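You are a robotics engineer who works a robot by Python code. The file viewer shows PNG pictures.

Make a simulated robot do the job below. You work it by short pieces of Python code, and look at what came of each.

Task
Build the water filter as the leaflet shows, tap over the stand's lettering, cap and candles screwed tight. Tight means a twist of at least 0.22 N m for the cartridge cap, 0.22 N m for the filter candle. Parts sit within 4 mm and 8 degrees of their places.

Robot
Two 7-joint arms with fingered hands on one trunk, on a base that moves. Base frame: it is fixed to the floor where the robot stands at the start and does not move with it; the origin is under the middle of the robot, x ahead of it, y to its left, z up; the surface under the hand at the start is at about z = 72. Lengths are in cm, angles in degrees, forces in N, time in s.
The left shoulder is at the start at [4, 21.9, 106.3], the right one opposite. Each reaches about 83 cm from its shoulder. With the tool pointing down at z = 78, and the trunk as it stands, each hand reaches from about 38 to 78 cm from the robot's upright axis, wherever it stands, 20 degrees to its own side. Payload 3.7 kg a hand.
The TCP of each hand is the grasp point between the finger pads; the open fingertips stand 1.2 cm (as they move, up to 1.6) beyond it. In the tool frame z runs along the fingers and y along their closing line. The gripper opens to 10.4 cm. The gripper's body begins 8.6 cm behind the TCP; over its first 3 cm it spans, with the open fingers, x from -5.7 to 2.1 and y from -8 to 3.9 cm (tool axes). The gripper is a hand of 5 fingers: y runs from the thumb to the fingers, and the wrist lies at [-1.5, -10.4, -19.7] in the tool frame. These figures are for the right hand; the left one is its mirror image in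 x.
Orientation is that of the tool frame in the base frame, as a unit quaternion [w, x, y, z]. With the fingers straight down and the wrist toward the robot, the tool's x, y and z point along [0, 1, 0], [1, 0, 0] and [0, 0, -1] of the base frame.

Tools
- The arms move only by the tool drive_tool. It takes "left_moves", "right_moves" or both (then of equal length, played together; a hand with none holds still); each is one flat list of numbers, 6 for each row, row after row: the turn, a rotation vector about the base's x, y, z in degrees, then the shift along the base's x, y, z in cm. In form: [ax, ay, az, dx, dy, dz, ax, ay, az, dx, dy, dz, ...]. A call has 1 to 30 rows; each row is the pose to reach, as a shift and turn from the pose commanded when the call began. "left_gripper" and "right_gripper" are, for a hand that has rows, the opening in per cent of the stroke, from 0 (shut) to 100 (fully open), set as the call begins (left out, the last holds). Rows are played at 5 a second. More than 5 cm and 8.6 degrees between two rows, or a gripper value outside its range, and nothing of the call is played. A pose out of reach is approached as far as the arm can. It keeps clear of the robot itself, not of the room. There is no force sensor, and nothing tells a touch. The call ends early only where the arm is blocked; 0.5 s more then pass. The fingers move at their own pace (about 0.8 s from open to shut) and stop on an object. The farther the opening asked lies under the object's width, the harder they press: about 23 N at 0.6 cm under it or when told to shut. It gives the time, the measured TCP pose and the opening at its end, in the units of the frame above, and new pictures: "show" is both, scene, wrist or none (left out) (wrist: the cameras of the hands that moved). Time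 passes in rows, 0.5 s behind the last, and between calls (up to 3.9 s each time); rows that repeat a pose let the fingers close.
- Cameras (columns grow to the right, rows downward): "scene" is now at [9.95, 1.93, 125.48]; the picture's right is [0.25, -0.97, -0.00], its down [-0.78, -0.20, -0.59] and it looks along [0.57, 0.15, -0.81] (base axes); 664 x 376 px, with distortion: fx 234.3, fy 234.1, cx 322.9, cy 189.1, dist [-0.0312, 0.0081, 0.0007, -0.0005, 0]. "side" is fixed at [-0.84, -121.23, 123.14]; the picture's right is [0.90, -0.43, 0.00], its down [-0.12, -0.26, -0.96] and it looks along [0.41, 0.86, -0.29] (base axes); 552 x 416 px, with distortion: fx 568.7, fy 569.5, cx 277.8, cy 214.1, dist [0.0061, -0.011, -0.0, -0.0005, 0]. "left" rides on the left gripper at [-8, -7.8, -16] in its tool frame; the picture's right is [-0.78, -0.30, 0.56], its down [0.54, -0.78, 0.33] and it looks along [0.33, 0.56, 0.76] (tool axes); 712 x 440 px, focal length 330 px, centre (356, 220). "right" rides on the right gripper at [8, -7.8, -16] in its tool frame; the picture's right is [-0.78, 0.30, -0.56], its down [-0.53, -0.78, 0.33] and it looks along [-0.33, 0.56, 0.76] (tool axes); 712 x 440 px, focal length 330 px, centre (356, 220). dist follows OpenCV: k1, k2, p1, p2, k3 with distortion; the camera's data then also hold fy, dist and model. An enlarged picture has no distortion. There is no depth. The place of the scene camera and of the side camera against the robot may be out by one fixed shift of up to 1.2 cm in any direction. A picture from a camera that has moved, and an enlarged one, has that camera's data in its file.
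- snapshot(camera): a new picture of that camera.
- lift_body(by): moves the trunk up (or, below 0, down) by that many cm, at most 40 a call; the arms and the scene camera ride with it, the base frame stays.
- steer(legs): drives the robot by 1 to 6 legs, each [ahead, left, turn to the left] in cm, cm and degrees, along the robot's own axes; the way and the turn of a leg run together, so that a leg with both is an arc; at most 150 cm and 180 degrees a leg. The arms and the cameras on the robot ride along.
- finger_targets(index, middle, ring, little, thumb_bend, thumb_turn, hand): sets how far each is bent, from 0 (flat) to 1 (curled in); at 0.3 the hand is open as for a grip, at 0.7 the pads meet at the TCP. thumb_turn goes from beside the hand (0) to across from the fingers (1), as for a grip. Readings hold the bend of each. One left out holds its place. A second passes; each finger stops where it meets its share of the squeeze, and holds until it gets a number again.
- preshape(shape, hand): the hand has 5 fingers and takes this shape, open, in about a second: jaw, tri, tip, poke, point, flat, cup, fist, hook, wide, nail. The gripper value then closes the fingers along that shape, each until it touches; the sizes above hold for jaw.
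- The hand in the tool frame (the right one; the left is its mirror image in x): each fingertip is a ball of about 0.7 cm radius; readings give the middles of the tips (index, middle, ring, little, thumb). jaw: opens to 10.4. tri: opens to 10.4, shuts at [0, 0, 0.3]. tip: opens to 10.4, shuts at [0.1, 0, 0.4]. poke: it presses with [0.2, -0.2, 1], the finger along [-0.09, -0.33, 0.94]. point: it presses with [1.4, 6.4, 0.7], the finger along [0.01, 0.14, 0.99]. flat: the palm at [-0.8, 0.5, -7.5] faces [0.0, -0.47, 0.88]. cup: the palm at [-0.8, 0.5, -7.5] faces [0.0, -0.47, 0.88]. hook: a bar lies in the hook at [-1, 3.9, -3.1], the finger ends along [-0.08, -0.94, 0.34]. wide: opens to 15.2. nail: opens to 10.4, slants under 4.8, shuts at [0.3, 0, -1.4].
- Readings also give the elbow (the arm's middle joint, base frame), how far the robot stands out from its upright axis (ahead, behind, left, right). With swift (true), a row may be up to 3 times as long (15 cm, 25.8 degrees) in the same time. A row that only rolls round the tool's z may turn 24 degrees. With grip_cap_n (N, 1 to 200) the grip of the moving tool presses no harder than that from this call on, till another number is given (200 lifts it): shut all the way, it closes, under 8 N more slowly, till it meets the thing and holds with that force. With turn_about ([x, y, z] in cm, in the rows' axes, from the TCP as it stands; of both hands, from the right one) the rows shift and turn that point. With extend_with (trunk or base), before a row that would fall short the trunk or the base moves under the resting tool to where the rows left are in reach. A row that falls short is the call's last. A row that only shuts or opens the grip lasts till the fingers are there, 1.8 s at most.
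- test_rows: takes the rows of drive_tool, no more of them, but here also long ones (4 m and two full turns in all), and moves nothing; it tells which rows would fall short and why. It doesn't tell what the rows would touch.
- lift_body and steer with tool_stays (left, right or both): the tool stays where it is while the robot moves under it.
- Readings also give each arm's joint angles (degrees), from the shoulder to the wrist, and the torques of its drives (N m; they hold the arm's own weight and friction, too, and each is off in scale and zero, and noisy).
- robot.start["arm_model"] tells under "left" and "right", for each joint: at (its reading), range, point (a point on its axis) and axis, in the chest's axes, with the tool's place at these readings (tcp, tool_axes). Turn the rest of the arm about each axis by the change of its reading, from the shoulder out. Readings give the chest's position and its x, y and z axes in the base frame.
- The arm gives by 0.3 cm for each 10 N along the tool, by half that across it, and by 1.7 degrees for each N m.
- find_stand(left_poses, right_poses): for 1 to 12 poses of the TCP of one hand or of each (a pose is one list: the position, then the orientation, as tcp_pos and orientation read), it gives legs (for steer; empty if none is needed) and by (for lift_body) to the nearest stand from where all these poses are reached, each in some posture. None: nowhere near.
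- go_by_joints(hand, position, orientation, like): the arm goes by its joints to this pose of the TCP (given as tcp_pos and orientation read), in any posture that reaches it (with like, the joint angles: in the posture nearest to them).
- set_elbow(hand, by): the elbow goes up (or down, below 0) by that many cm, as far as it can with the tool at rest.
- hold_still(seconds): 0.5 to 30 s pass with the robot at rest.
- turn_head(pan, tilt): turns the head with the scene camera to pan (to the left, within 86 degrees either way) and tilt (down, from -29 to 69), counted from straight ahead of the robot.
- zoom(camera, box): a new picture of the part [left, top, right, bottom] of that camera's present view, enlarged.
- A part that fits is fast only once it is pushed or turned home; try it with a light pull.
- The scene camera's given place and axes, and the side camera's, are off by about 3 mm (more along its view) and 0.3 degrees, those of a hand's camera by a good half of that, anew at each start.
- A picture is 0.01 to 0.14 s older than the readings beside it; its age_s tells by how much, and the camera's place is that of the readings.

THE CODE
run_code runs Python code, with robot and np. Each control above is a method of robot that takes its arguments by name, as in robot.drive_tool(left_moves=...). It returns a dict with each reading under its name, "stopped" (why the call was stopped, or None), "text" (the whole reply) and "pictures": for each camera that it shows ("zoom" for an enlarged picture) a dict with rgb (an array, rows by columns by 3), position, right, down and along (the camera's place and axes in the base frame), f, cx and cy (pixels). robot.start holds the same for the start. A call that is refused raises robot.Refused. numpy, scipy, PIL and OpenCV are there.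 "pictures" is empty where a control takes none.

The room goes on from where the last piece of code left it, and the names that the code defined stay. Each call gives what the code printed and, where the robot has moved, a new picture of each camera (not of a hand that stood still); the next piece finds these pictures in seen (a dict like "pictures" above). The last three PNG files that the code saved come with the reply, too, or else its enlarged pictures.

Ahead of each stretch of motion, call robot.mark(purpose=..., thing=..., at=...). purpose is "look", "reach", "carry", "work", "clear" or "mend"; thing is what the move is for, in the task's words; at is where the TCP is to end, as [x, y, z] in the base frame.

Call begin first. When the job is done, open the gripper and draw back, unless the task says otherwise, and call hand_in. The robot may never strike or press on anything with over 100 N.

Request:
begin()

```text
The code runs in /workdir/runs/start0.
t: 0.0
left_tcp_pos: [51.69, 14.99, 104.62]
left_orientation: [-0.001, 0.707, 0.707, 0.0]
left_gripper_width: 10.37
left_shape: jaw
left_bend: [0.3, 0.3, 0.3, 0.3, 0.3, 0.97]
left_fingertips: [[-0.55, 5.8, 0.37], [1.07, 5.89, 0.41], [2.8, 6.01, 0.01], [4.36, 5.67, -1.85], [0.03, -5.85, 0.15]]
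left_joint angles: [84.4, 30.1, -45.6, 101.9, 55.9, -112.7, 50.2]
left_joint torques: [14.09, -0.06, 5.05, 0.33, -0.54, 0.59, -0.03]
left_elbow: [32.23, 36.82, 104.69]
right_tcp_pos: [39.55, -27.93, 102.76]
right_orientation: [-0.001, 0.707, 0.707, -0.001]
right_gripper_width: 10.37
right_shape: jaw
right_bend: [0.3, 0.3, 0.3, 0.3, 0.3, 0.97]
right_fingertips: [[0.66, 5.77, 0.33], [-1.13, 5.84, 0.39], [-2.74, 5.85, -0.11], [-4.33, 5.69, -1.96], [0.03, -5.95, 0.19]]
right_joint angles: [-1.0, 124.2, 21.5, 127.3, 100.2, -57.7, 51.9]
right_joint torques: [6.62, 8.46, 4.63, -4.9, -0.49, 0.54, -0.01]
right_elbow: [6.14, -47.43, 124.89]
trunk travel left (down, up): [-30.0, 17.1]
robot x, y, heading: [0.19, 0.17, 0.1]
stands out: [59.2, 39.9, 44.2, 55.7]
chest position: [0.04, 0.03, 106.2]
chest axes: [[1.0, 0.0, -0.0011], [0.0, 1.0, 0.0007], [0.0011, -0.0007, 1.0]]
head pan, tilt: [14.5, 53.6]
at 0 s; pictures: scene, right, left, side
```

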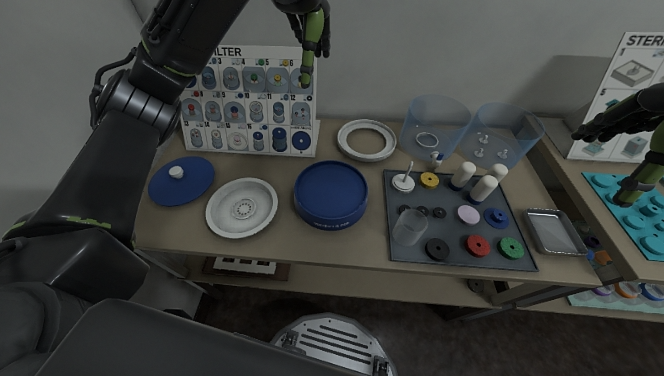

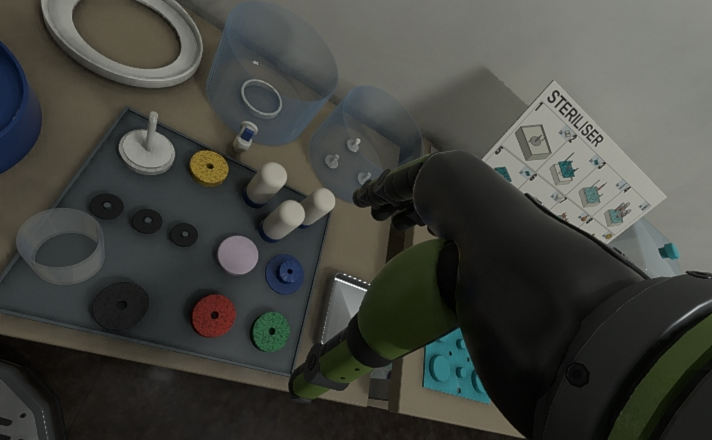

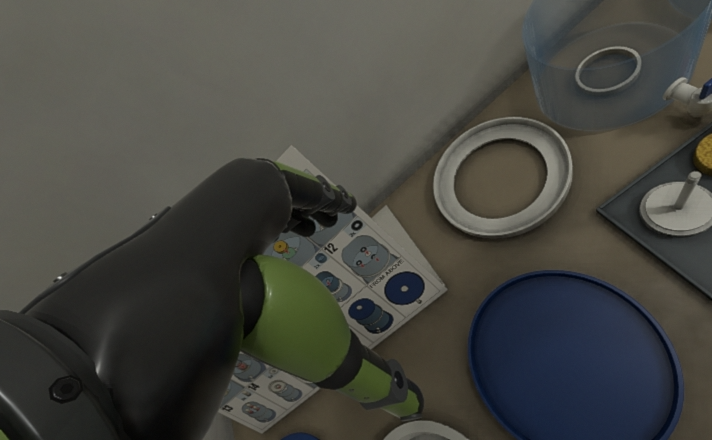

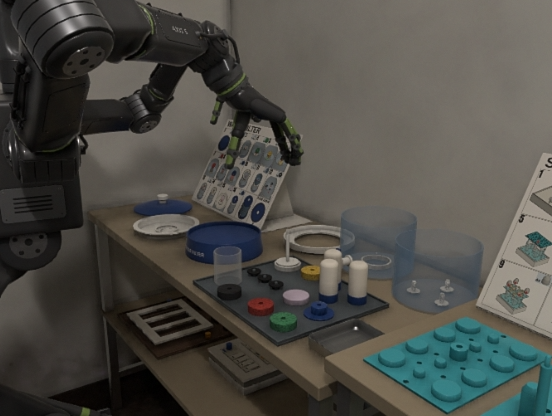

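```python
from PIL import Image
import cv2
print(robot.start.keys())
for k,v in robot.start['pictures'].items():
    print(k,{a:b for a,b in v.items() if a!='rgb'})
print(robot.start['arm_model'])
r=robot.zoom(camera='scene',box=[170,35,330,165])
print(r['text'])
r=robot.zoom(camera='side',box=[185,110,305,230])
r=robot.zoom(camera='scene',box=[380,80,560,280])
```

```text
dict_keys(['stopped', 'text', 't', 'left_tcp_pos', 'left_orientation', 'left_gripper_width', 'left_shape', 'left_bend', 'left_fingertips', 'left_joint angles', 'left_joint torques', 'left_elbow', 'right_tcp_pos', 'right_orientation', 'right_gripper_width', 'right_shape', 'right_bend', 'right_fingertips', 'right_joint angles', 'right_joint torques', 'right_elbow', 'trunk travel left (down, up)', 'robot x, y, heading', 'stands out', 'chest position', 'chest axes', 'head pan, tilt', 'pictures', 'arm_model'])
scene {'position': array([  9.95,   1.93, 125.48]), 'right': array([ 2.505e-01, -9.681e-01, -9.000e-04]), 'down': array([-0.7802, -0.2013, -0.5922]), 'along': array([ 0.5731,  0.1491, -0.8058]), 'f': 234.3, 'cx': 322.9, 'cy': 189.1, 'fy': 234.1, 'dist': array([-0.0312,  0.0081,  0.0007, -0.0005,  0.    ]), 'model': 'radial', 'age_s': 0.047}
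right {'position': array([ 31.85, -19.91, 118.97]), 'right': array([ 0.2947, -0.7772,  0.556 ]), 'down': array([-0.7779, -0.5331, -0.3327]), 'along': array([ 0.555 , -0.3344, -0.7617]), 'f': 329.9, 'cx': 356.0, 'cy': 220.0, 'age_s': 0.05}
left {'position': array([ 43.66,   7.  , 120.57]), 'right': array([-0.2968, -0.7754, -0.5574]), 'down': array([-0.7781,  0.5347, -0.3294]), 'along': array([ 0.5535,  0.3359, -0.7621]), 'f': 329.9, 'cx': 356.0, 'cy': 220.0, 'age_s': 0.049}
side {'position': array([  -0.84, -121.23,  123.14]), 'right': array([ 0.9033, -0.4291,  0.    ]), 'down': array([-0.1235, -0.2599, -0.9577]), 'along': array([ 0.411 ,  0.865 , -0.2878]), 'f': 568.7, 'cx': 277.8, 'cy': 214.1, 'fy': 569.5, 'dist': array([ 0.0061, -0.011 , -0.    , -0.0005,  0.    ]), 'model': 'radial', 'age_s': 0.035}
{'left': {'at': [84.36, 30.1, -45.63, 101.87, 55.86, -112.72, 50.17], 'range': [[-66.0, 170.0], [-23.0, 147.0], [-147.0, 147.0], [2.0, 144.0], [-164.0, 164.0], [-115.0, 115.0], [-172.0, 172.0]], 'point': [[3.88, 15.13, 0.05], [3.88, 21.99, 0.05], [12.07, 26.76, -0.76], [32.04, 36.66, -1.31], [36.14, 30.75, 5.03], [40.89, 16.66, 18.26], [44.2, 16.65, 13.88]], 'axis': [[0.0, -1.0, 0.0007], [0.0972, 0.0007, 0.9953], [-0.861, -0.5015, 0.0845], [0.2796, -0.6055, -0.7451], [-0.2386, 0.7079, -0.6648], [-0.6128, -0.6408, -0.4624], [-0.6028, 0.0006, 0.7979]], 'slides': [False, False, False, False, False, False, False], 'tcp': [51.36, 15.14, -1.45], 'tool_axes': [[0.0001, 1.0, -0.0007], [1.0, -0.0001, 0.0012], [0.0012, -0.0007, -1.0]]}, 'right': {'at': [-1.04, 124.24, 21.49, 127.26, 100.21, -57.66, 51.88], 'range': [[-66.0, 170.0], [-23.0, 147.0], [-147.0, 147.0], [2.0, 144.0], [-164.0, 164.0], [-115.0, 115.0], [-172.0, 172.0]], 'point': [[3.88, -14.99, 0.07], [3.88, -21.84, 0.08],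 [3.97, -29.71, 5.44], [6.05, -47.64, 18.51], [14.13, -42.48, 18.7], [28.83, -29.25, 16.46], [32.15, -29.25, 12.07]], 'axis': [[0.0, -1.0, 0.0007], [-0.9999, 0.0, 0.017], [0.0096, -0.8263, 0.5631], [-0.3532, 0.5241, 0.775], [0.7388, 0.6644, -0.1126], [0.6275, -0.6173, 0.4746], [0.6029, -0.0006, -0.7978]], 'slides': [False, False, False, False, False, False, False], 'tcp': [39.31, -27.76, -3.25], 'tool_axes': [[0.0003, 1.0, -0.0005], [1.0, -0.0003, 0.0014], [0.0014, -0.0005, -1.0]]}}
2.82 times; it has an f, cx and cy of its own
at 0 s; pictures: 002_zoom.png, 003_zoom.png, 004_zoom.png
```

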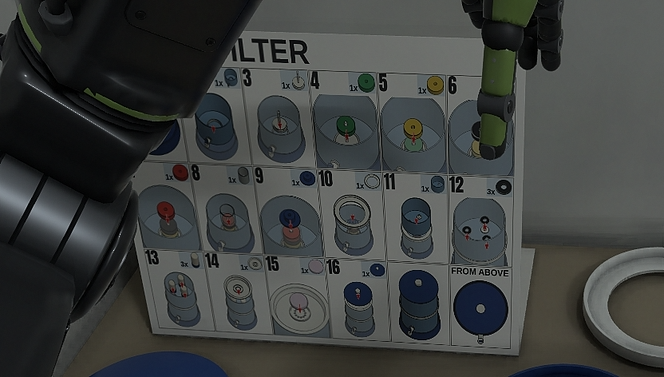

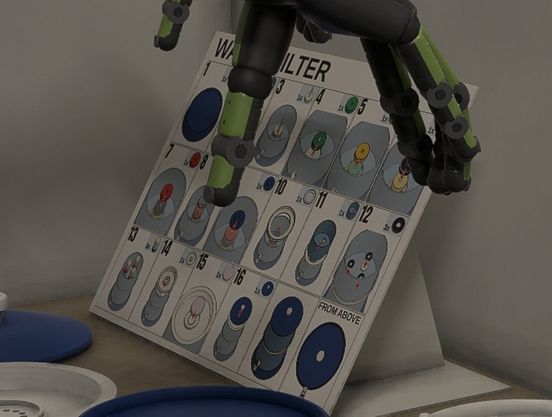

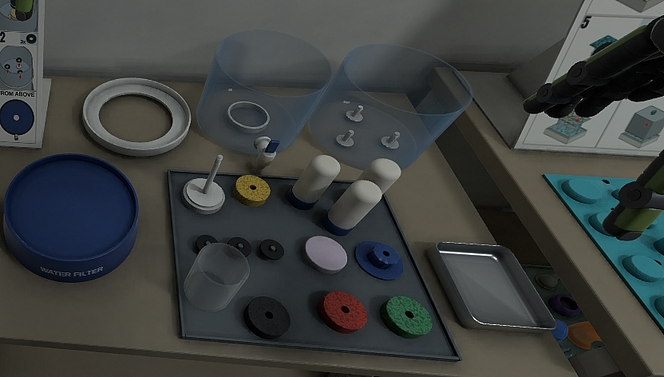

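```python
def Z(cam,box,name=None,gain=1.6,sc=1.5):
    r=robot.zoom(camera=cam,box=box)
    p=r['pictures']['zoom']
    if name:
        im=np.clip(p['rgb'].astype(float)*gain,0,255).astype(np.uint8)
        im=cv2.resize(im,None,fx=sc,fy=sc,interpolation=cv2.INTER_CUBIC)
        Image.fromarray(im).save(name)
    return p
p=Z('scene',[195,55,305,117],'a.png')
p=Z('scene',[175,90,285,152],'b.png')
p=Z('scene',[220,95,330,157],'c.png')
```

```text
at 0 s; pictures: a.png, b.png, c.png
```

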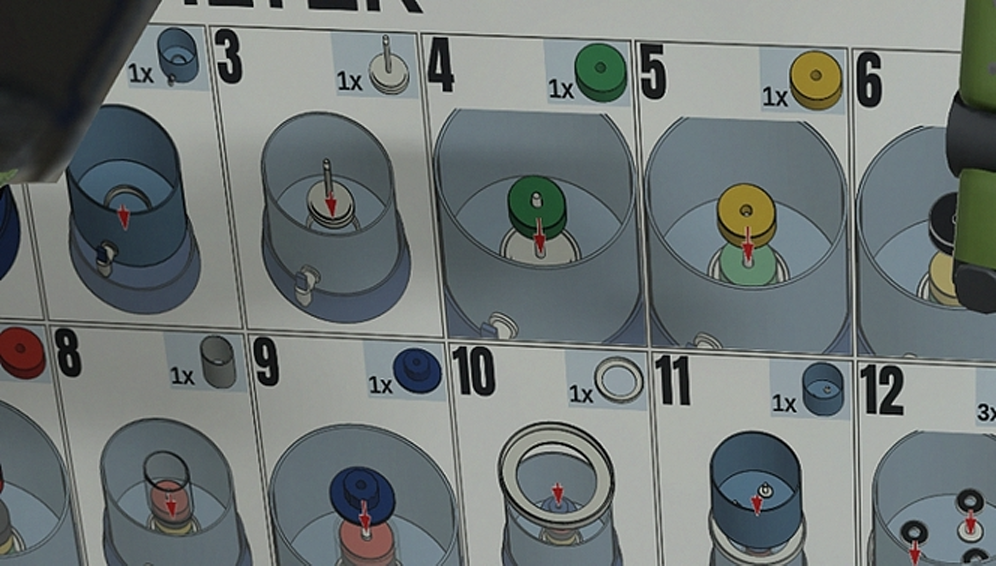

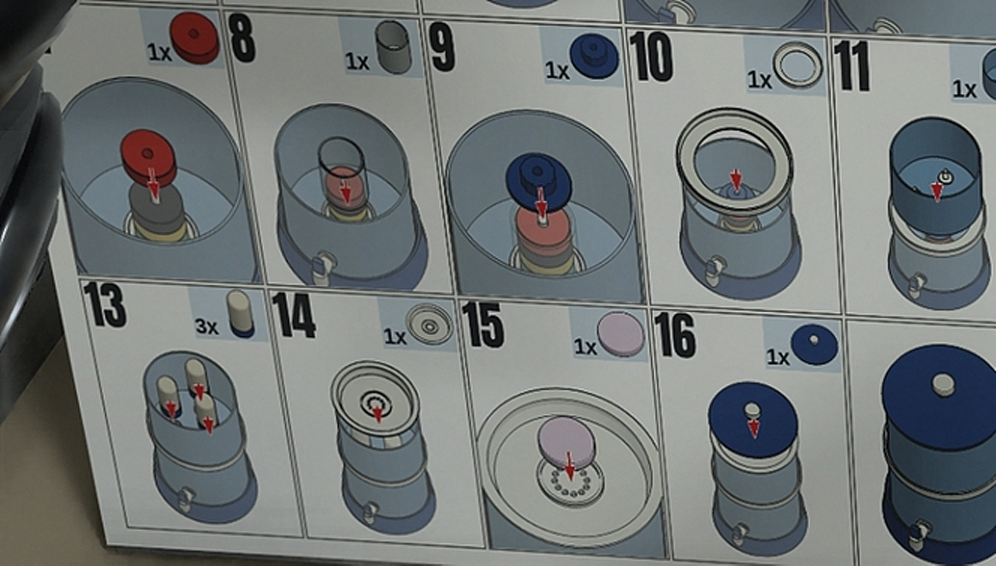

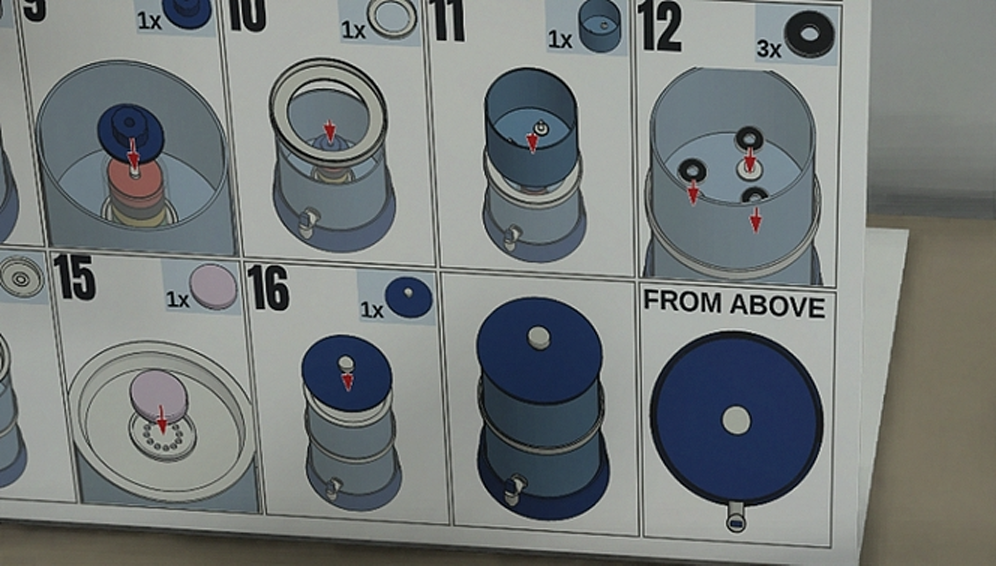

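```python
ZS={}
ZS['s_tank']=Z('scene',[390,88,500,178],'a.png',gain=1.9)
ZS['s_tank2']=Z('scene',[450,90,560,180],'b.png',gain=1.9)
ZS['s_stand']=Z('scene',[285,110,410,240],'c.png',gain=1.9)
for k,p in ZS.items(): print(k,p['rgb'].shape,{a:b for a,b in p.items() if a!='rgb'})
```

```text
s_tank (377, 664, 3) {'position': array([  9.95,   1.93, 125.48]), 'right': array([ 2.505e-01, -9.681e-01, -9.000e-04]), 'down': array([-0.7802, -0.2013, -0.5922]), 'along': array([ 0.5731,  0.1491, -0.8058]), 'f': 956.4, 'cx': -174.8, 'cy': 422.3, 'age_s': 0.047}
s_tank2 (377, 664, 3) {'position': array([  9.95,   1.93, 125.48]), 'right': array([ 2.505e-01, -9.681e-01, -9.000e-04]), 'down': array([-0.7802, -0.2013, -0.5922]), 'along': array([ 0.5731,  0.1491, -0.8058]), 'f': 948.5, 'cx': -422.0, 'cy': 414.0, 'age_s': 0.047}
s_stand (377, 664, 3) {'position': array([  9.95,   1.93, 125.48]), 'right': array([ 2.505e-01, -9.681e-01, -9.000e-04]), 'down': array([-0.7802, -0.2013, -0.5922]), 'along': array([ 0.5731,  0.1491, -0.8058]), 'f': 673.1, 'cx': 260.4, 'cy': 229.4, 'age_s': 0.047}
at 0 s; pictures: a.png, b.png, c.png
```

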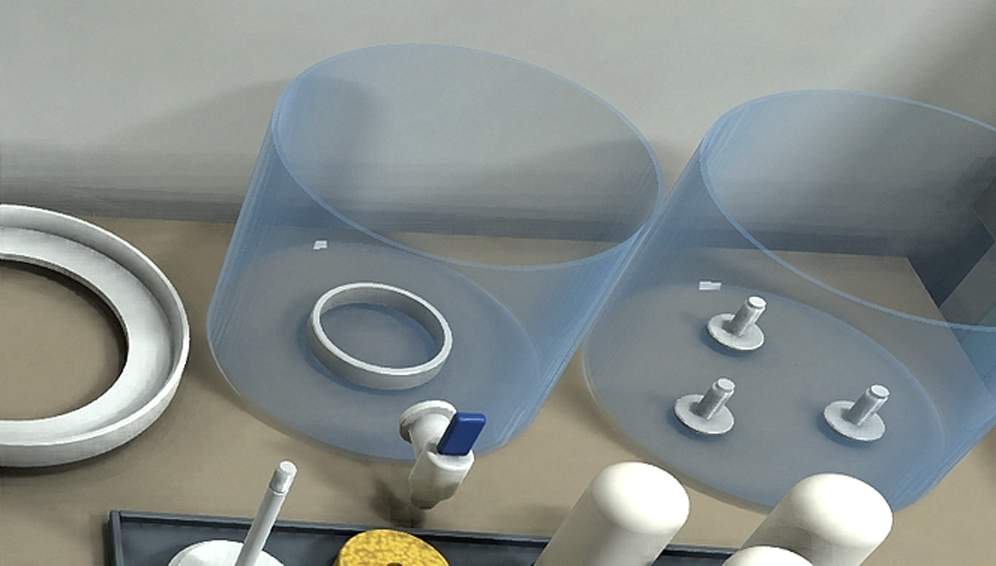

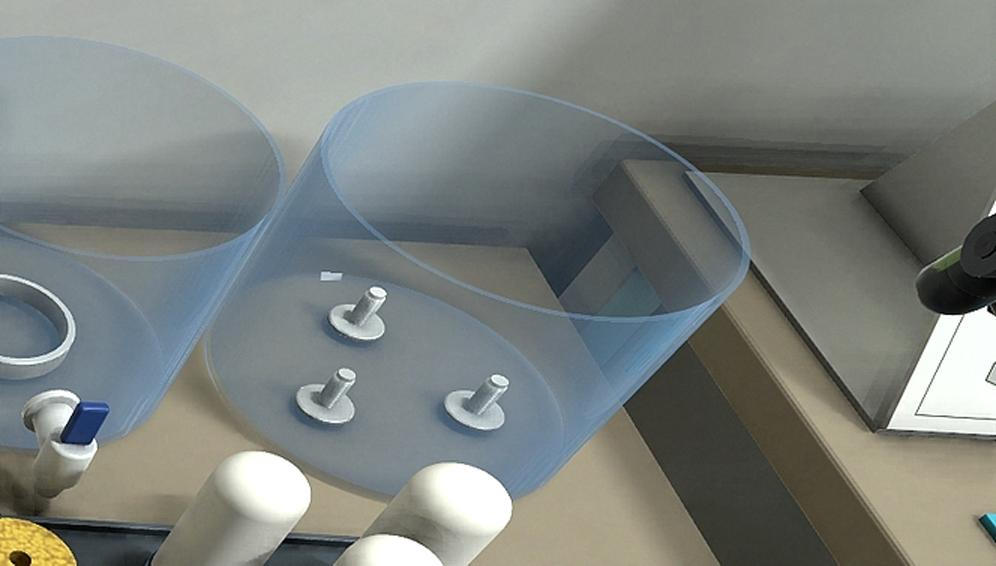

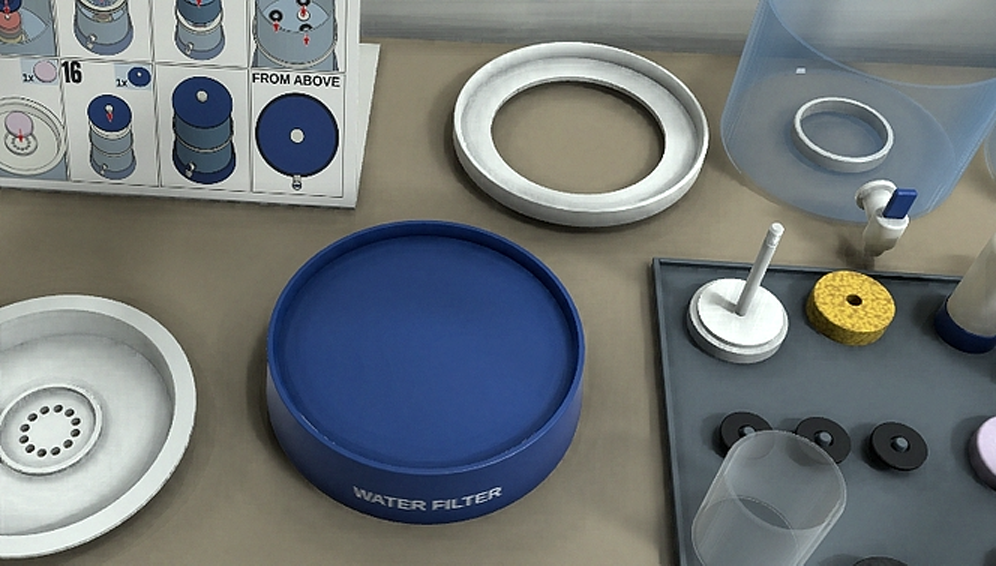

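```python
ZS['d_tanks']=Z('side',[330,195,495,320],'a.png',gain=1.9,sc=2)
ZS['d_tray']=Z('side',[195,220,385,350],'b.png',gain=1.9,sc=2)
ZS['d_left']=Z('side',[125,175,275,275],'c.png',gain=1.9,sc=2)
for k,p in ZS.items(): print(k,p['rgb'].shape,{a:b for a,b in p.items() if a!='rgb'})
```

```text
s_tank (377, 664, 3) {'position': array([  9.95,   1.93, 125.48]), 'right': array([ 2.505e-01, -9.681e-01, -9.000e-04]), 'down': array([-0.7802, -0.2013, -0.5922]), 'along': array([ 0.5731,  0.1491, -0.8058]), 'f': 956.4, 'cx': -174.8, 'cy': 422.3, 'age_s': 0.047}
s_tank2 (377, 664, 3) {'position': array([  9.95,   1.93, 125.48]), 'right': array([ 2.505e-01, -9.681e-01, -9.000e-04]), 'down': array([-0.7802, -0.2013, -0.5922]), 'along': array([ 0.5731,  0.1491, -0.8058]), 'f': 948.5, 'cx': -422.0, 'cy': 414.0, 'age_s': 0.047}
s_stand (377, 664, 3) {'position': array([  9.95,   1.93, 125.48]), 'right': array([ 2.505e-01, -9.681e-01, -9.000e-04]), 'down': array([-0.7802, -0.2013, -0.5922]), 'along': array([ 0.5731,  0.1491, -0.8058]), 'f': 673.1, 'cx': 260.4, 'cy': 229.4, 'age_s': 0.047}
d_tanks (417, 552, 3) {'position': array([  -0.84, -121.23,  123.14]), 'right': array([ 0.9033, -0.4291,  0.    ]), 'down': array([-0.1235, -0.2599, -0.9577]), 'along': array([ 0.411 ,  0.865 , -0.2878]), 'f': 1901.6, 'cx': -174.5, 'cy': 63.6, 'age_s': 0.035}
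d_tray (417, 552, 3) {'position': array([  -0.84, -121.23,  123.14]), 'right': array([ 0.9033, -0.4291,  0.    ]), 'down': array([-0.1235, -0.2599, -0.9577]), 'along': array([ 0.411 ,  0.865 , -0.2878]), 'f': 1652.1, 'cx': 240.4, 'cy': 2.9, 'age_s': 0.035}
d_left (417, 552, 3) {'position': array([  -0.84, -121.23,  123.14]), 'right': array([ 0.9033, -0.4291,  0.    ]), 'down': array([-0.1235, -0.2599, -0.9577]), 'along': array([ 0.411 ,  0.865 , -0.2878]), 'f': 2094.8, 'cx': 562.3, 'cy': 168.5, 'age_s': 0.035}
at 0 s; pictures: a.png, b.png, c.png
```

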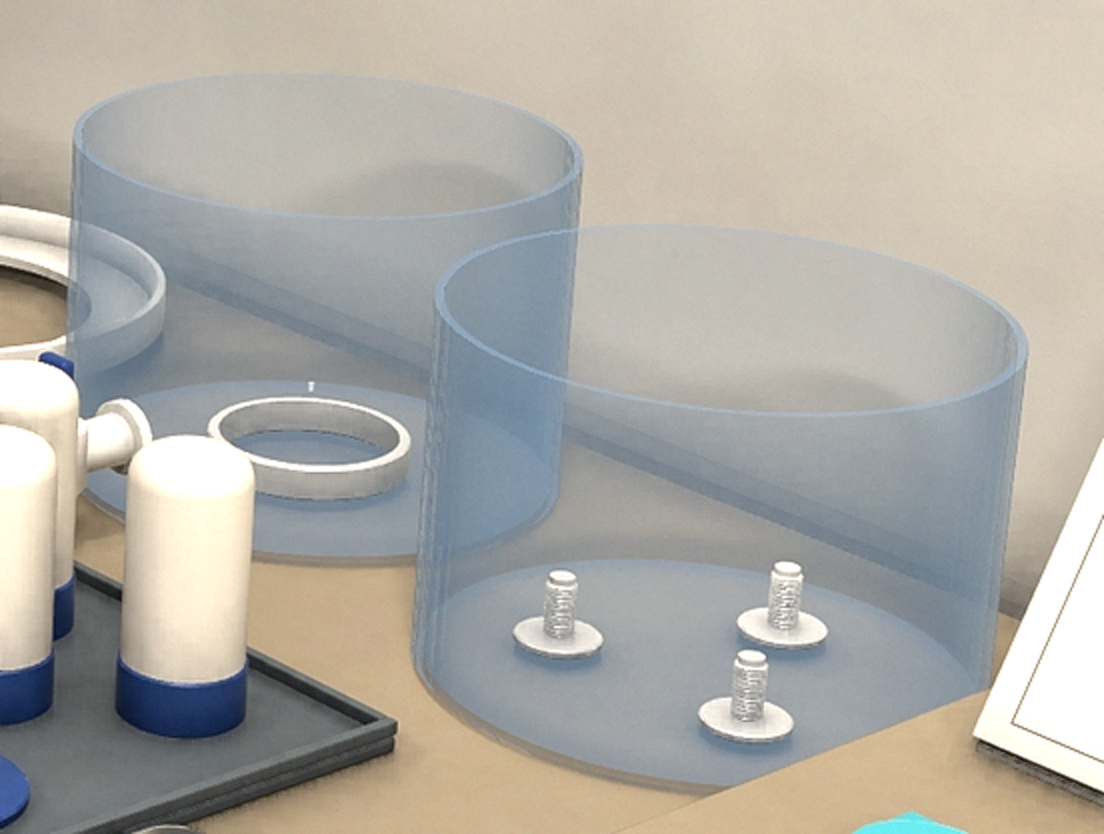

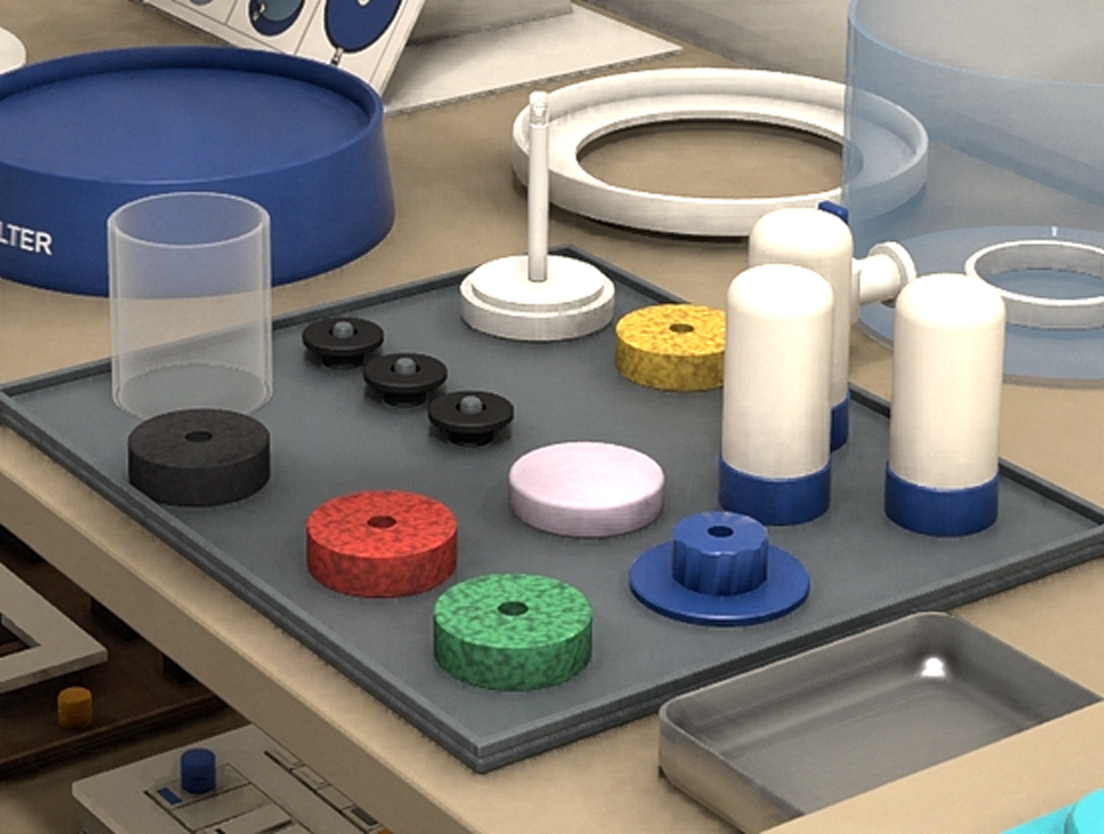

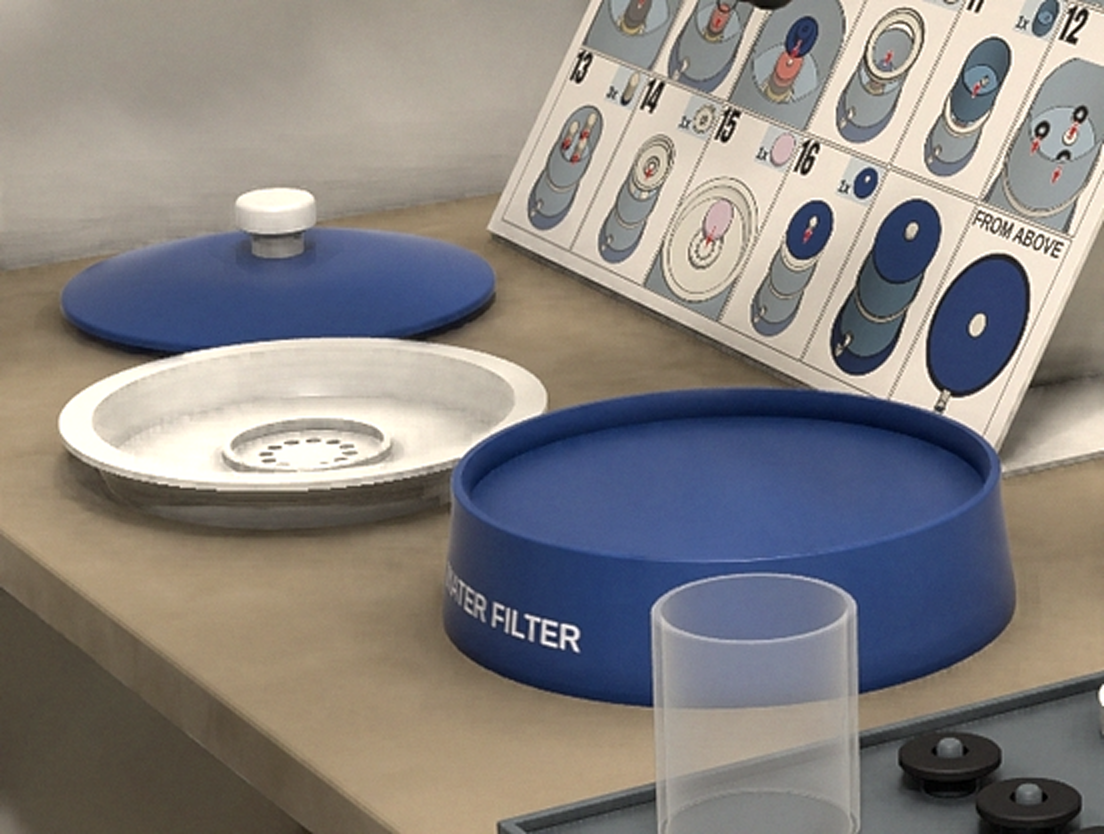

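```python
ZS['r_tank']=Z('right',[190,0,430,210],'a.png',gain=1.9)
ZS['r_trayA']=Z('right',[70,95,350,268],'b.png',gain=1.9)
ZS['r_trayB']=Z('right',[0,185,320,385],'c.png',gain=1.9)
for k in ['r_tank','r_trayA','r_trayB']:
    p=ZS[k]; print(k,p['rgb'].shape,{a:b for a,b in p.items() if a!='rgb'})
```

```text
r_tank (440, 712, 3) {'position': array([ 31.85, -19.91, 118.97]), 'right': array([ 0.2947, -0.7772,  0.556 ]), 'down': array([-0.7779, -0.5331, -0.3327]), 'along': array([ 0.555 , -0.3344, -0.7617]), 'f': 691.2, 'cx': 452.4, 'cy': 461.0, 'age_s': 0.05}
r_trayA (440, 712, 3) {'position': array([ 31.85, -19.91, 118.97]), 'right': array([ 0.2947, -0.7772,  0.556 ]), 'down': array([-0.7779, -0.5331, -0.3327]), 'along': array([ 0.555 , -0.3344, -0.7617]), 'f': 838.9, 'cx': 727.3, 'cy': 317.9, 'age_s': 0.05}
r_trayB (440, 712, 3) {'position': array([ 31.85, -19.91, 118.97]), 'right': array([ 0.2947, -0.7772,  0.556 ]), 'down': array([-0.7779, -0.5331, -0.3327]), 'along': array([ 0.555 , -0.3344, -0.7617]), 'f': 725.8, 'cx': 783.2, 'cy': 77.0, 'age_s': 0.05}
at 0 s; pictures: a.png, b.png, c.png
```

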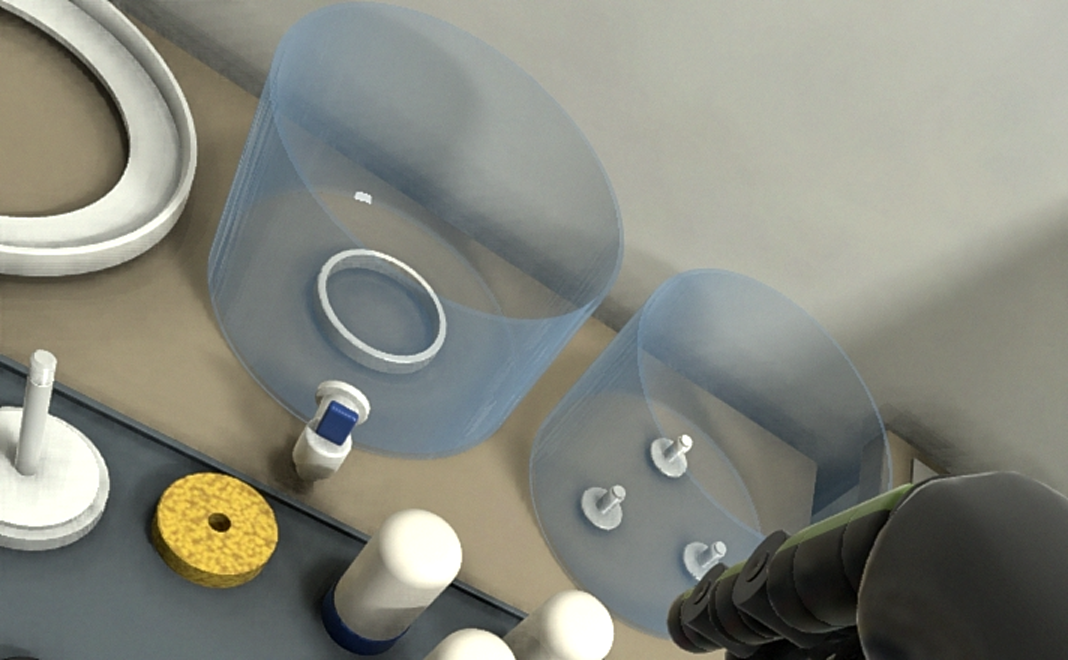

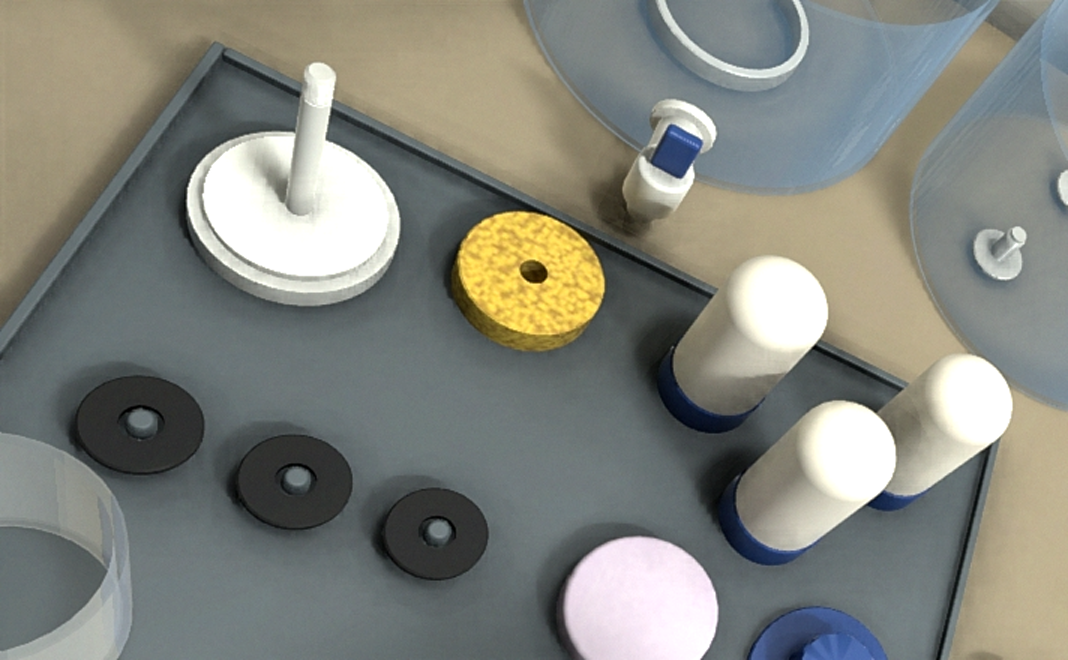

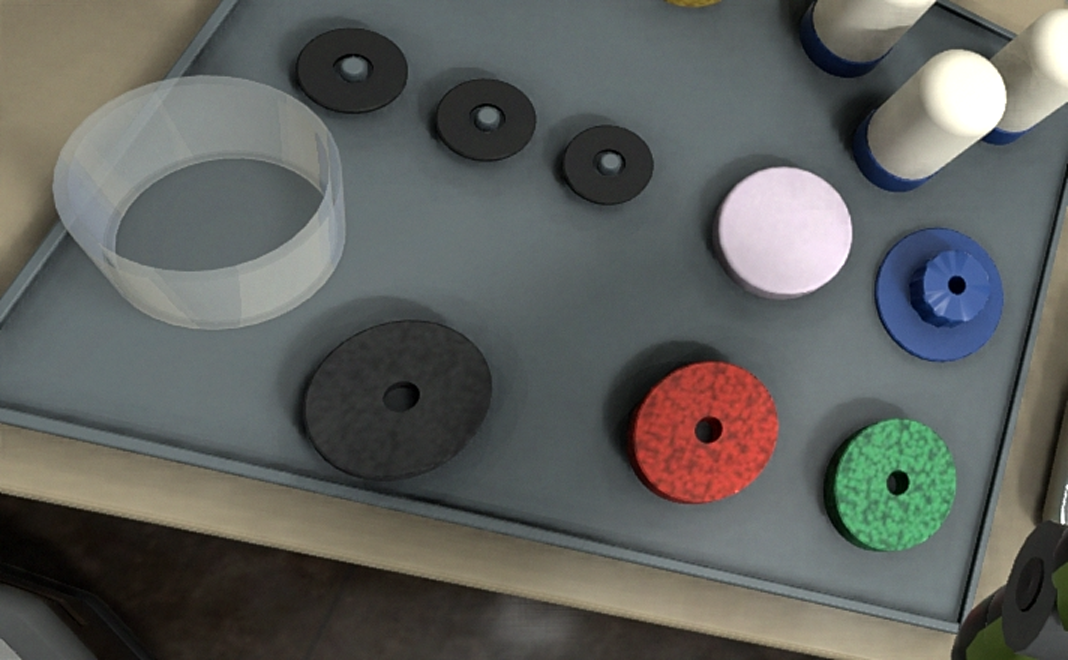

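```python
ZS['l_tank']=Z('left',[490,0,712,140],'a.png',gain=1.9)
ZS['l_ring']=Z('left',[420,100,712,280],'b.png',gain=1.9)
ZS['l_stand']=Z('left',[420,260,712,440],'c.png',gain=1.9)
for k in ['l_tank','l_ring','l_stand']:
    p=ZS[k]; print(k,p['rgb'].shape,{a:b for a,b in p.items() if a!='rgb'})
```

```text
l_tank (440, 712, 3) {'position': array([ 43.66,   7.  , 120.57]), 'right': array([-0.2968, -0.7754, -0.5574]), 'down': array([-0.7781,  0.5347, -0.3294]), 'along': array([ 0.5535,  0.3359, -0.7621]), 'f': 1036.9, 'cx': -406.9, 'cy': 691.4, 'age_s': 0.049}
l_ring (440, 712, 3) {'position': array([ 43.66,   7.  , 120.57]), 'right': array([-0.2968, -0.7754, -0.5574]), 'down': array([-0.7781,  0.5347, -0.3294]), 'along': array([ 0.5535,  0.3359, -0.7621]), 'f': 804.4, 'cx': -156.1, 'cy': 293.2, 'age_s': 0.049}
l_stand (440, 712, 3) {'position': array([ 43.66,   7.  , 120.57]), 'right': array([-0.2968, -0.7754, -0.5574]), 'down': array([-0.7781,  0.5347, -0.3294]), 'along': array([ 0.5535,  0.3359, -0.7621]), 'f': 804.4, 'cx': -156.1, 'cy': -96.4, 'age_s': 0.049}
at 0 s; pictures: a.png, b.png, c.png
```

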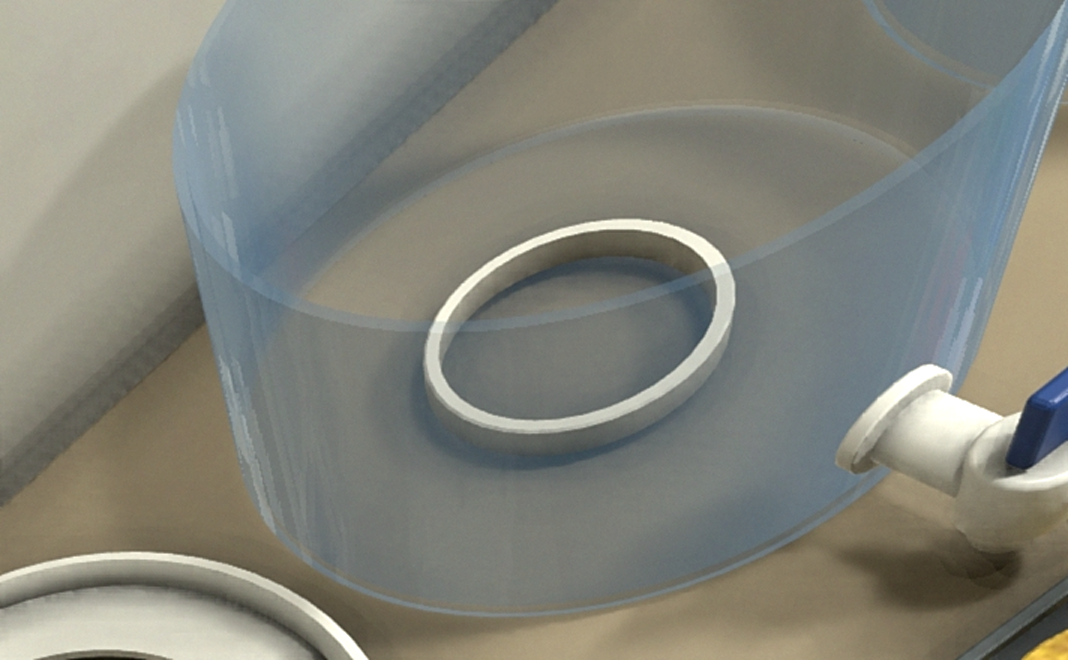

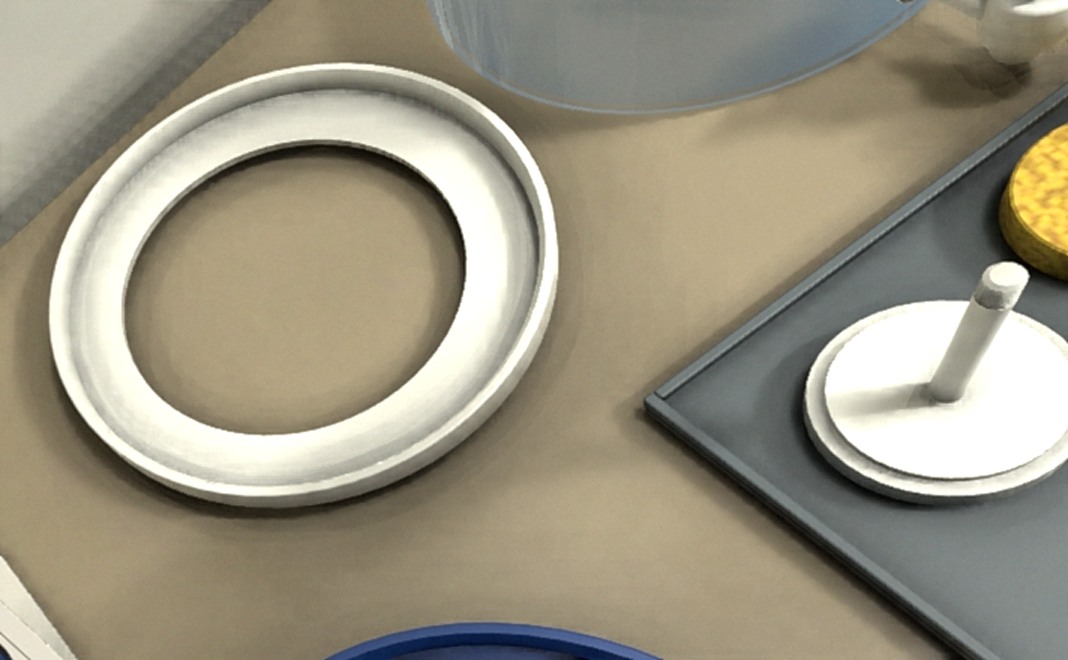

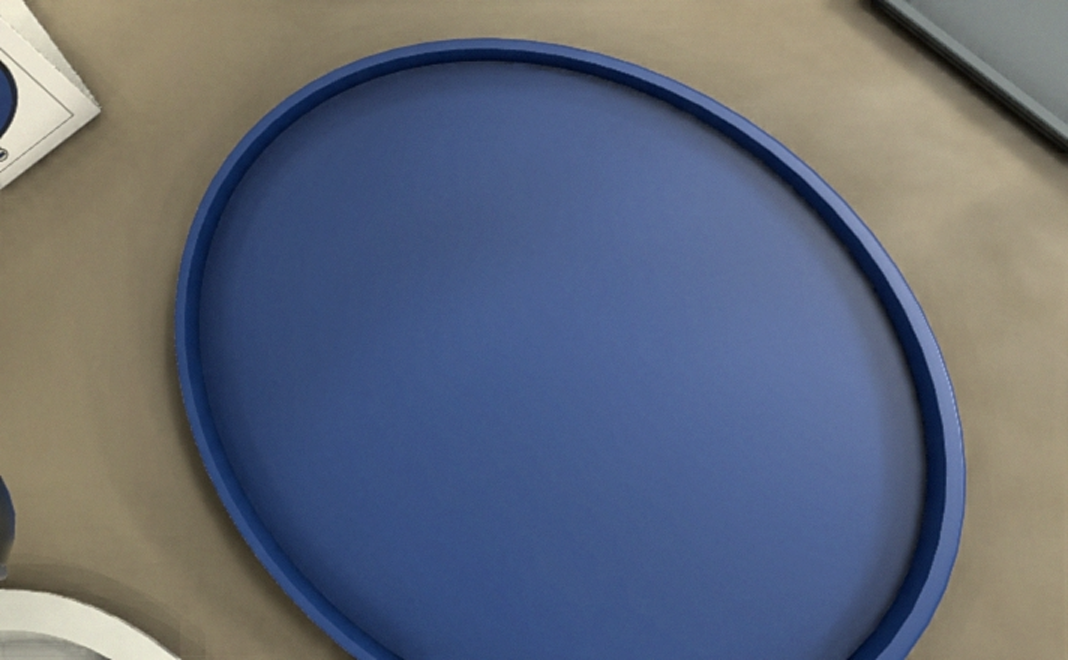

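```python
from scipy.optimize import least_squares
from scipy.spatial.transform import Rotation as Rot
from scipy import ndimage as ndi
np.set_printoptions(precision=2,suppress=True,linewidth=150)
def proj(p,X):
    X=np.asarray(X,float); d=X-p['position']
    x=d@p['right']/(d@p['along']); y=d@p['down']/(d@p['along'])
    if 'dist' in p and p.get('dist') is not None:
        k1,k2,p1,p2,k3=p['dist']; r2=x*x+y*y; k=1+k1*r2+k2*r2**2+k3*r2**3
        x,y=x*k+2*p1*x*y+p2*(r2+2*x*x), y*k+p1*(r2+2*y*y)+2*p2*x*y
    return np.stack([p['f']*x+p['cx'],p.get('fy',p['f'])*y+p['cy']],-1)
def ray(p,uv):
    uv=np.asarray(uv,float)
    x=(uv[...,0]-p['cx'])/p['f']; y=(uv[...,1]-p['cy'])/p.get('fy',p['f'])
    if 'dist' in p and p.get('dist') is not None:
        k1,k2,p1,p2,k3=p['dist']; x0,y0=x,y
        for i in range(10):
            r2=x*x+y*y; k=1+k1*r2+k2*r2**2+k3*r2**3
            x,y=(x0-2*p1*x*y-p2*(r2+2*x*x))/k,(y0-p1*(r2+2*y*y)-2*p2*x*y)/k
    d=x[...,None]*p['right']+y[...,None]*p['down']+p['along']
    return d/np.linalg.norm(d,axis=-1,keepdims=True)
def onz(p,uv,z):
    d=ray(p,uv); t=(z-p['position'][2])/d[...,2]
    return p['position']+d*t[...,None]
def tri(obs):
    A=np.zeros((3,3));b=np.zeros(3)
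    for p,uv in obs:
        d=ray(p,uv);M=np.eye(3)-np.outer(d,d);A+=M;b+=M@p['position']
    X=np.linalg.solve(A,b)
    return X,[round(float(np.linalg.norm(np.cross(X-p['position'],ray(p,uv)))),2) for p,uv in obs]
def U(u,v,sc=1.5): return np.array([u,v])/sc
pts={
'stemtop':[('r_trayA',U(320,73)),('l_ring',U(1006,276)),('s_stand',U(776,228)),('d_tray',U(539,95,2))],
'stembot':[('r_trayA',U(301,204)),('l_ring',U(947,389)),('s_stand',U(743,309)),('d_tray',U(538,279,2))],
'yellow':[('r_trayA',U(534,271)),('s_stand',U(853,299)),('d_tray',U(681,328,2))],
'corner':[('r_trayA',U(219,43)),('l_ring',U(645,403)),('s_stand',U(653,259)),('d_tray',U(569,244,2))],
'green':[('r_trayB',U(898,482)),('d_tray',U(513,608,2))],
'red':[('r_trayB',U(709,430)),('d_tray',U(382,521,2))],
'black':[('r_trayB',U(401,396)),('d_tray',U(199,436,2))],
'cap':[('r_trayB',U(957,285)),('d_tray',U(720,531,2))],
'w1':[('r_trayA',U(143,422)),('d_tray',U(343,324,2)),('s_stand',U(749,430))],
'w2':[('r_trayA',U(298,478)),('d_tray',U(405,361,2)),('s_stand',U(826,437))],
'w3':[('r_trayA',U(439,530)),('d_tray',U(471,399,2)),('s_stand',U(901,442))],
'studA':[('r_tank',U(618,492)),('s_tank',U(724,384)),('d_tanks',U(562,576,2))],
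'studB':[('r_tank',U(685,441)),('s_tank',U(757,302)),('d_tanks',U(788,567,2))],
'studC':[('r_tank',U(719,548)),('s_tank',U(879,391)),('d_tanks',U(751,657,2))],
}
for k,o in pts.items():
    print(k,*tri([(ZS[n],uv) for n,uv in o]), '| hands:',*(tri([(ZS[n],uv) for n,uv in o if n[0] in 'rl']) if sum(n[0] in 'rl' for n,uv in o)>1 else ''))
```

```text
stemtop [54.61 -9.09 82.08] [0.76, 0.39, 0.58, 0.43] | hands: [54.11 -8.59 83.13] [0.19, 0.19]
stembot [54.64 -9.17 74.33] [0.83, 0.45, 0.72, 0.42] | hands: [54.13 -8.6  75.59] [0.21, 0.21]
yellow [ 57.59 -16.16  74.19] [0.8, 0.67, 0.26] | hands:
corner [58.95 -3.37 73.01] [0.74, 0.51, 0.65, 0.38] | hands: [58.41 -2.98 74.15] [0.3, 0.3]
green [ 41.66 -34.07  73.59] [0.06, 0.06] | hands:
red [ 40.38 -26.39  73.62] [0.08, 0.08] | hands:
black [ 37.24 -16.99  73.6 ] [0.1, 0.1] | hands:
cap [ 50.14 -32.67  73.97] [0.05, 0.05] | hands:
w1 [ 45.79 -10.15  74.2 ] [0.76, 0.27, 0.62] | hands:
w2 [ 46.5  -14.5   74.16] [0.83, 0.27, 0.71] | hands:
w3 [ 47.26 -18.78  74.1 ] [0.81, 0.25, 0.71] | hands:
studA [ 73.66 -32.1   74.52] [0.83, 0.75, 0.21] | hands:
studB [ 80.69 -34.62  74.51] [0.89, 0.8, 0.21] | hands:
studC [ 75.03 -39.46  74.49] [0.87, 0.81, 0.19] | hands:
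at 0 s; pictures: none, as the robot has not moved
```

```python
CAMS=['scene','side','left','right']
CAL={c:np.zeros(6) for c in CAMS}   # dpos (cm, camera axes), drot (deg, camera axes)
def camof(n): return {'s':'scene','d':'side','l':'left','r':'right'}[n[0]]
def cor(p,cam,cal=None):
    c=(cal or CAL)[cam]
    R=np.stack([p['right'],p['down'],p['along']],1)
    U_,_,Vt=np.linalg.svd(R); R=U_@Vt
    R2=R@Rot.from_rotvec(np.radians(c[3:])).as_matrix()
    q=dict(p); q['position']=p['position']+R@c[:3]; q['right'],q['down'],q['along']=R2.T
    return q
def P(n,cal=None): return cor(ZS[n],camof(n),cal)
PRI={'scene':[.8,.8,.8,.3,.3,.3],'side':[.8,.8,.8,.3,.3,.3],'left':[.15,.15,.2,.17,.17,.17],'right':[.15,.15,.2,.17,.17,.17]}
names=list(pts)
X0=np.array([tri([(ZS[n],uv) for n,uv in pts[k]])[0] for k in names])
def res(v):
    cal={c:v[6*i:6*i+6] for i,c in enumerate(CAMS)}
    X=v[24:].reshape(-1,3); r=[]
    for i,k in enumerate(names):
        for n,uv in pts[k]: r+=list((proj(P(n,cal),X[i])-uv)/1.0)
    for c in CAMS: r+=list(cal[c]/PRI[c])
    return np.array(r)
s=least_squares(res,np.r_[np.zeros(24),X0.ravel()])
for i,c in enumerate(CAMS):
    CAL[c]=s.x[6*i:6*i+6]; p=robot.start['pictures'][c]; print(c,CAL[c],'world shift',cor(p,c)['position']-p['position'])
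for k,X in zip(names,s.x[24:].reshape(-1,3)): print(k,X)
print(np.std(s.fun))
```

```text
scene [-0.4  -0.44  0.41 -0.01 -0.44  0.18] world shift [ 0.48  0.54 -0.07]
side [-0.25 -0.45  0.97  0.06 -0.16  0.15] world shift [0.23 1.06 0.15]
left [-0.08 -0.09  0.27  0.16 -0.12 -0.05] world shift [ 0.24  0.11 -0.13]
right [ 0.06  0.21 -0.18 -0.09  0.06 -0.16] world shift [-0.25 -0.1   0.1 ]
stemtop [54.48 -8.61 82.39]
stembot [54.53 -8.65 74.65]
yellow [ 57.28 -15.59  74.51]
corner [58.82 -2.92 73.31]
green [ 41.11 -34.    74.53]
red [ 39.83 -26.45  74.59]
black [ 36.71 -17.24  74.61]
cap [ 49.44 -32.63  74.89]
w1 [45.53 -9.65 74.56]
w2 [ 46.26 -13.94  74.52]
w3 [ 47.01 -18.2   74.46]
studA [ 73.25 -31.38  74.8 ]
studB [ 80.24 -33.89  74.77]
studC [ 74.61 -38.7   74.76]
0.5224106032052677
at 0 s; pictures: none, as the robot has not moved
```

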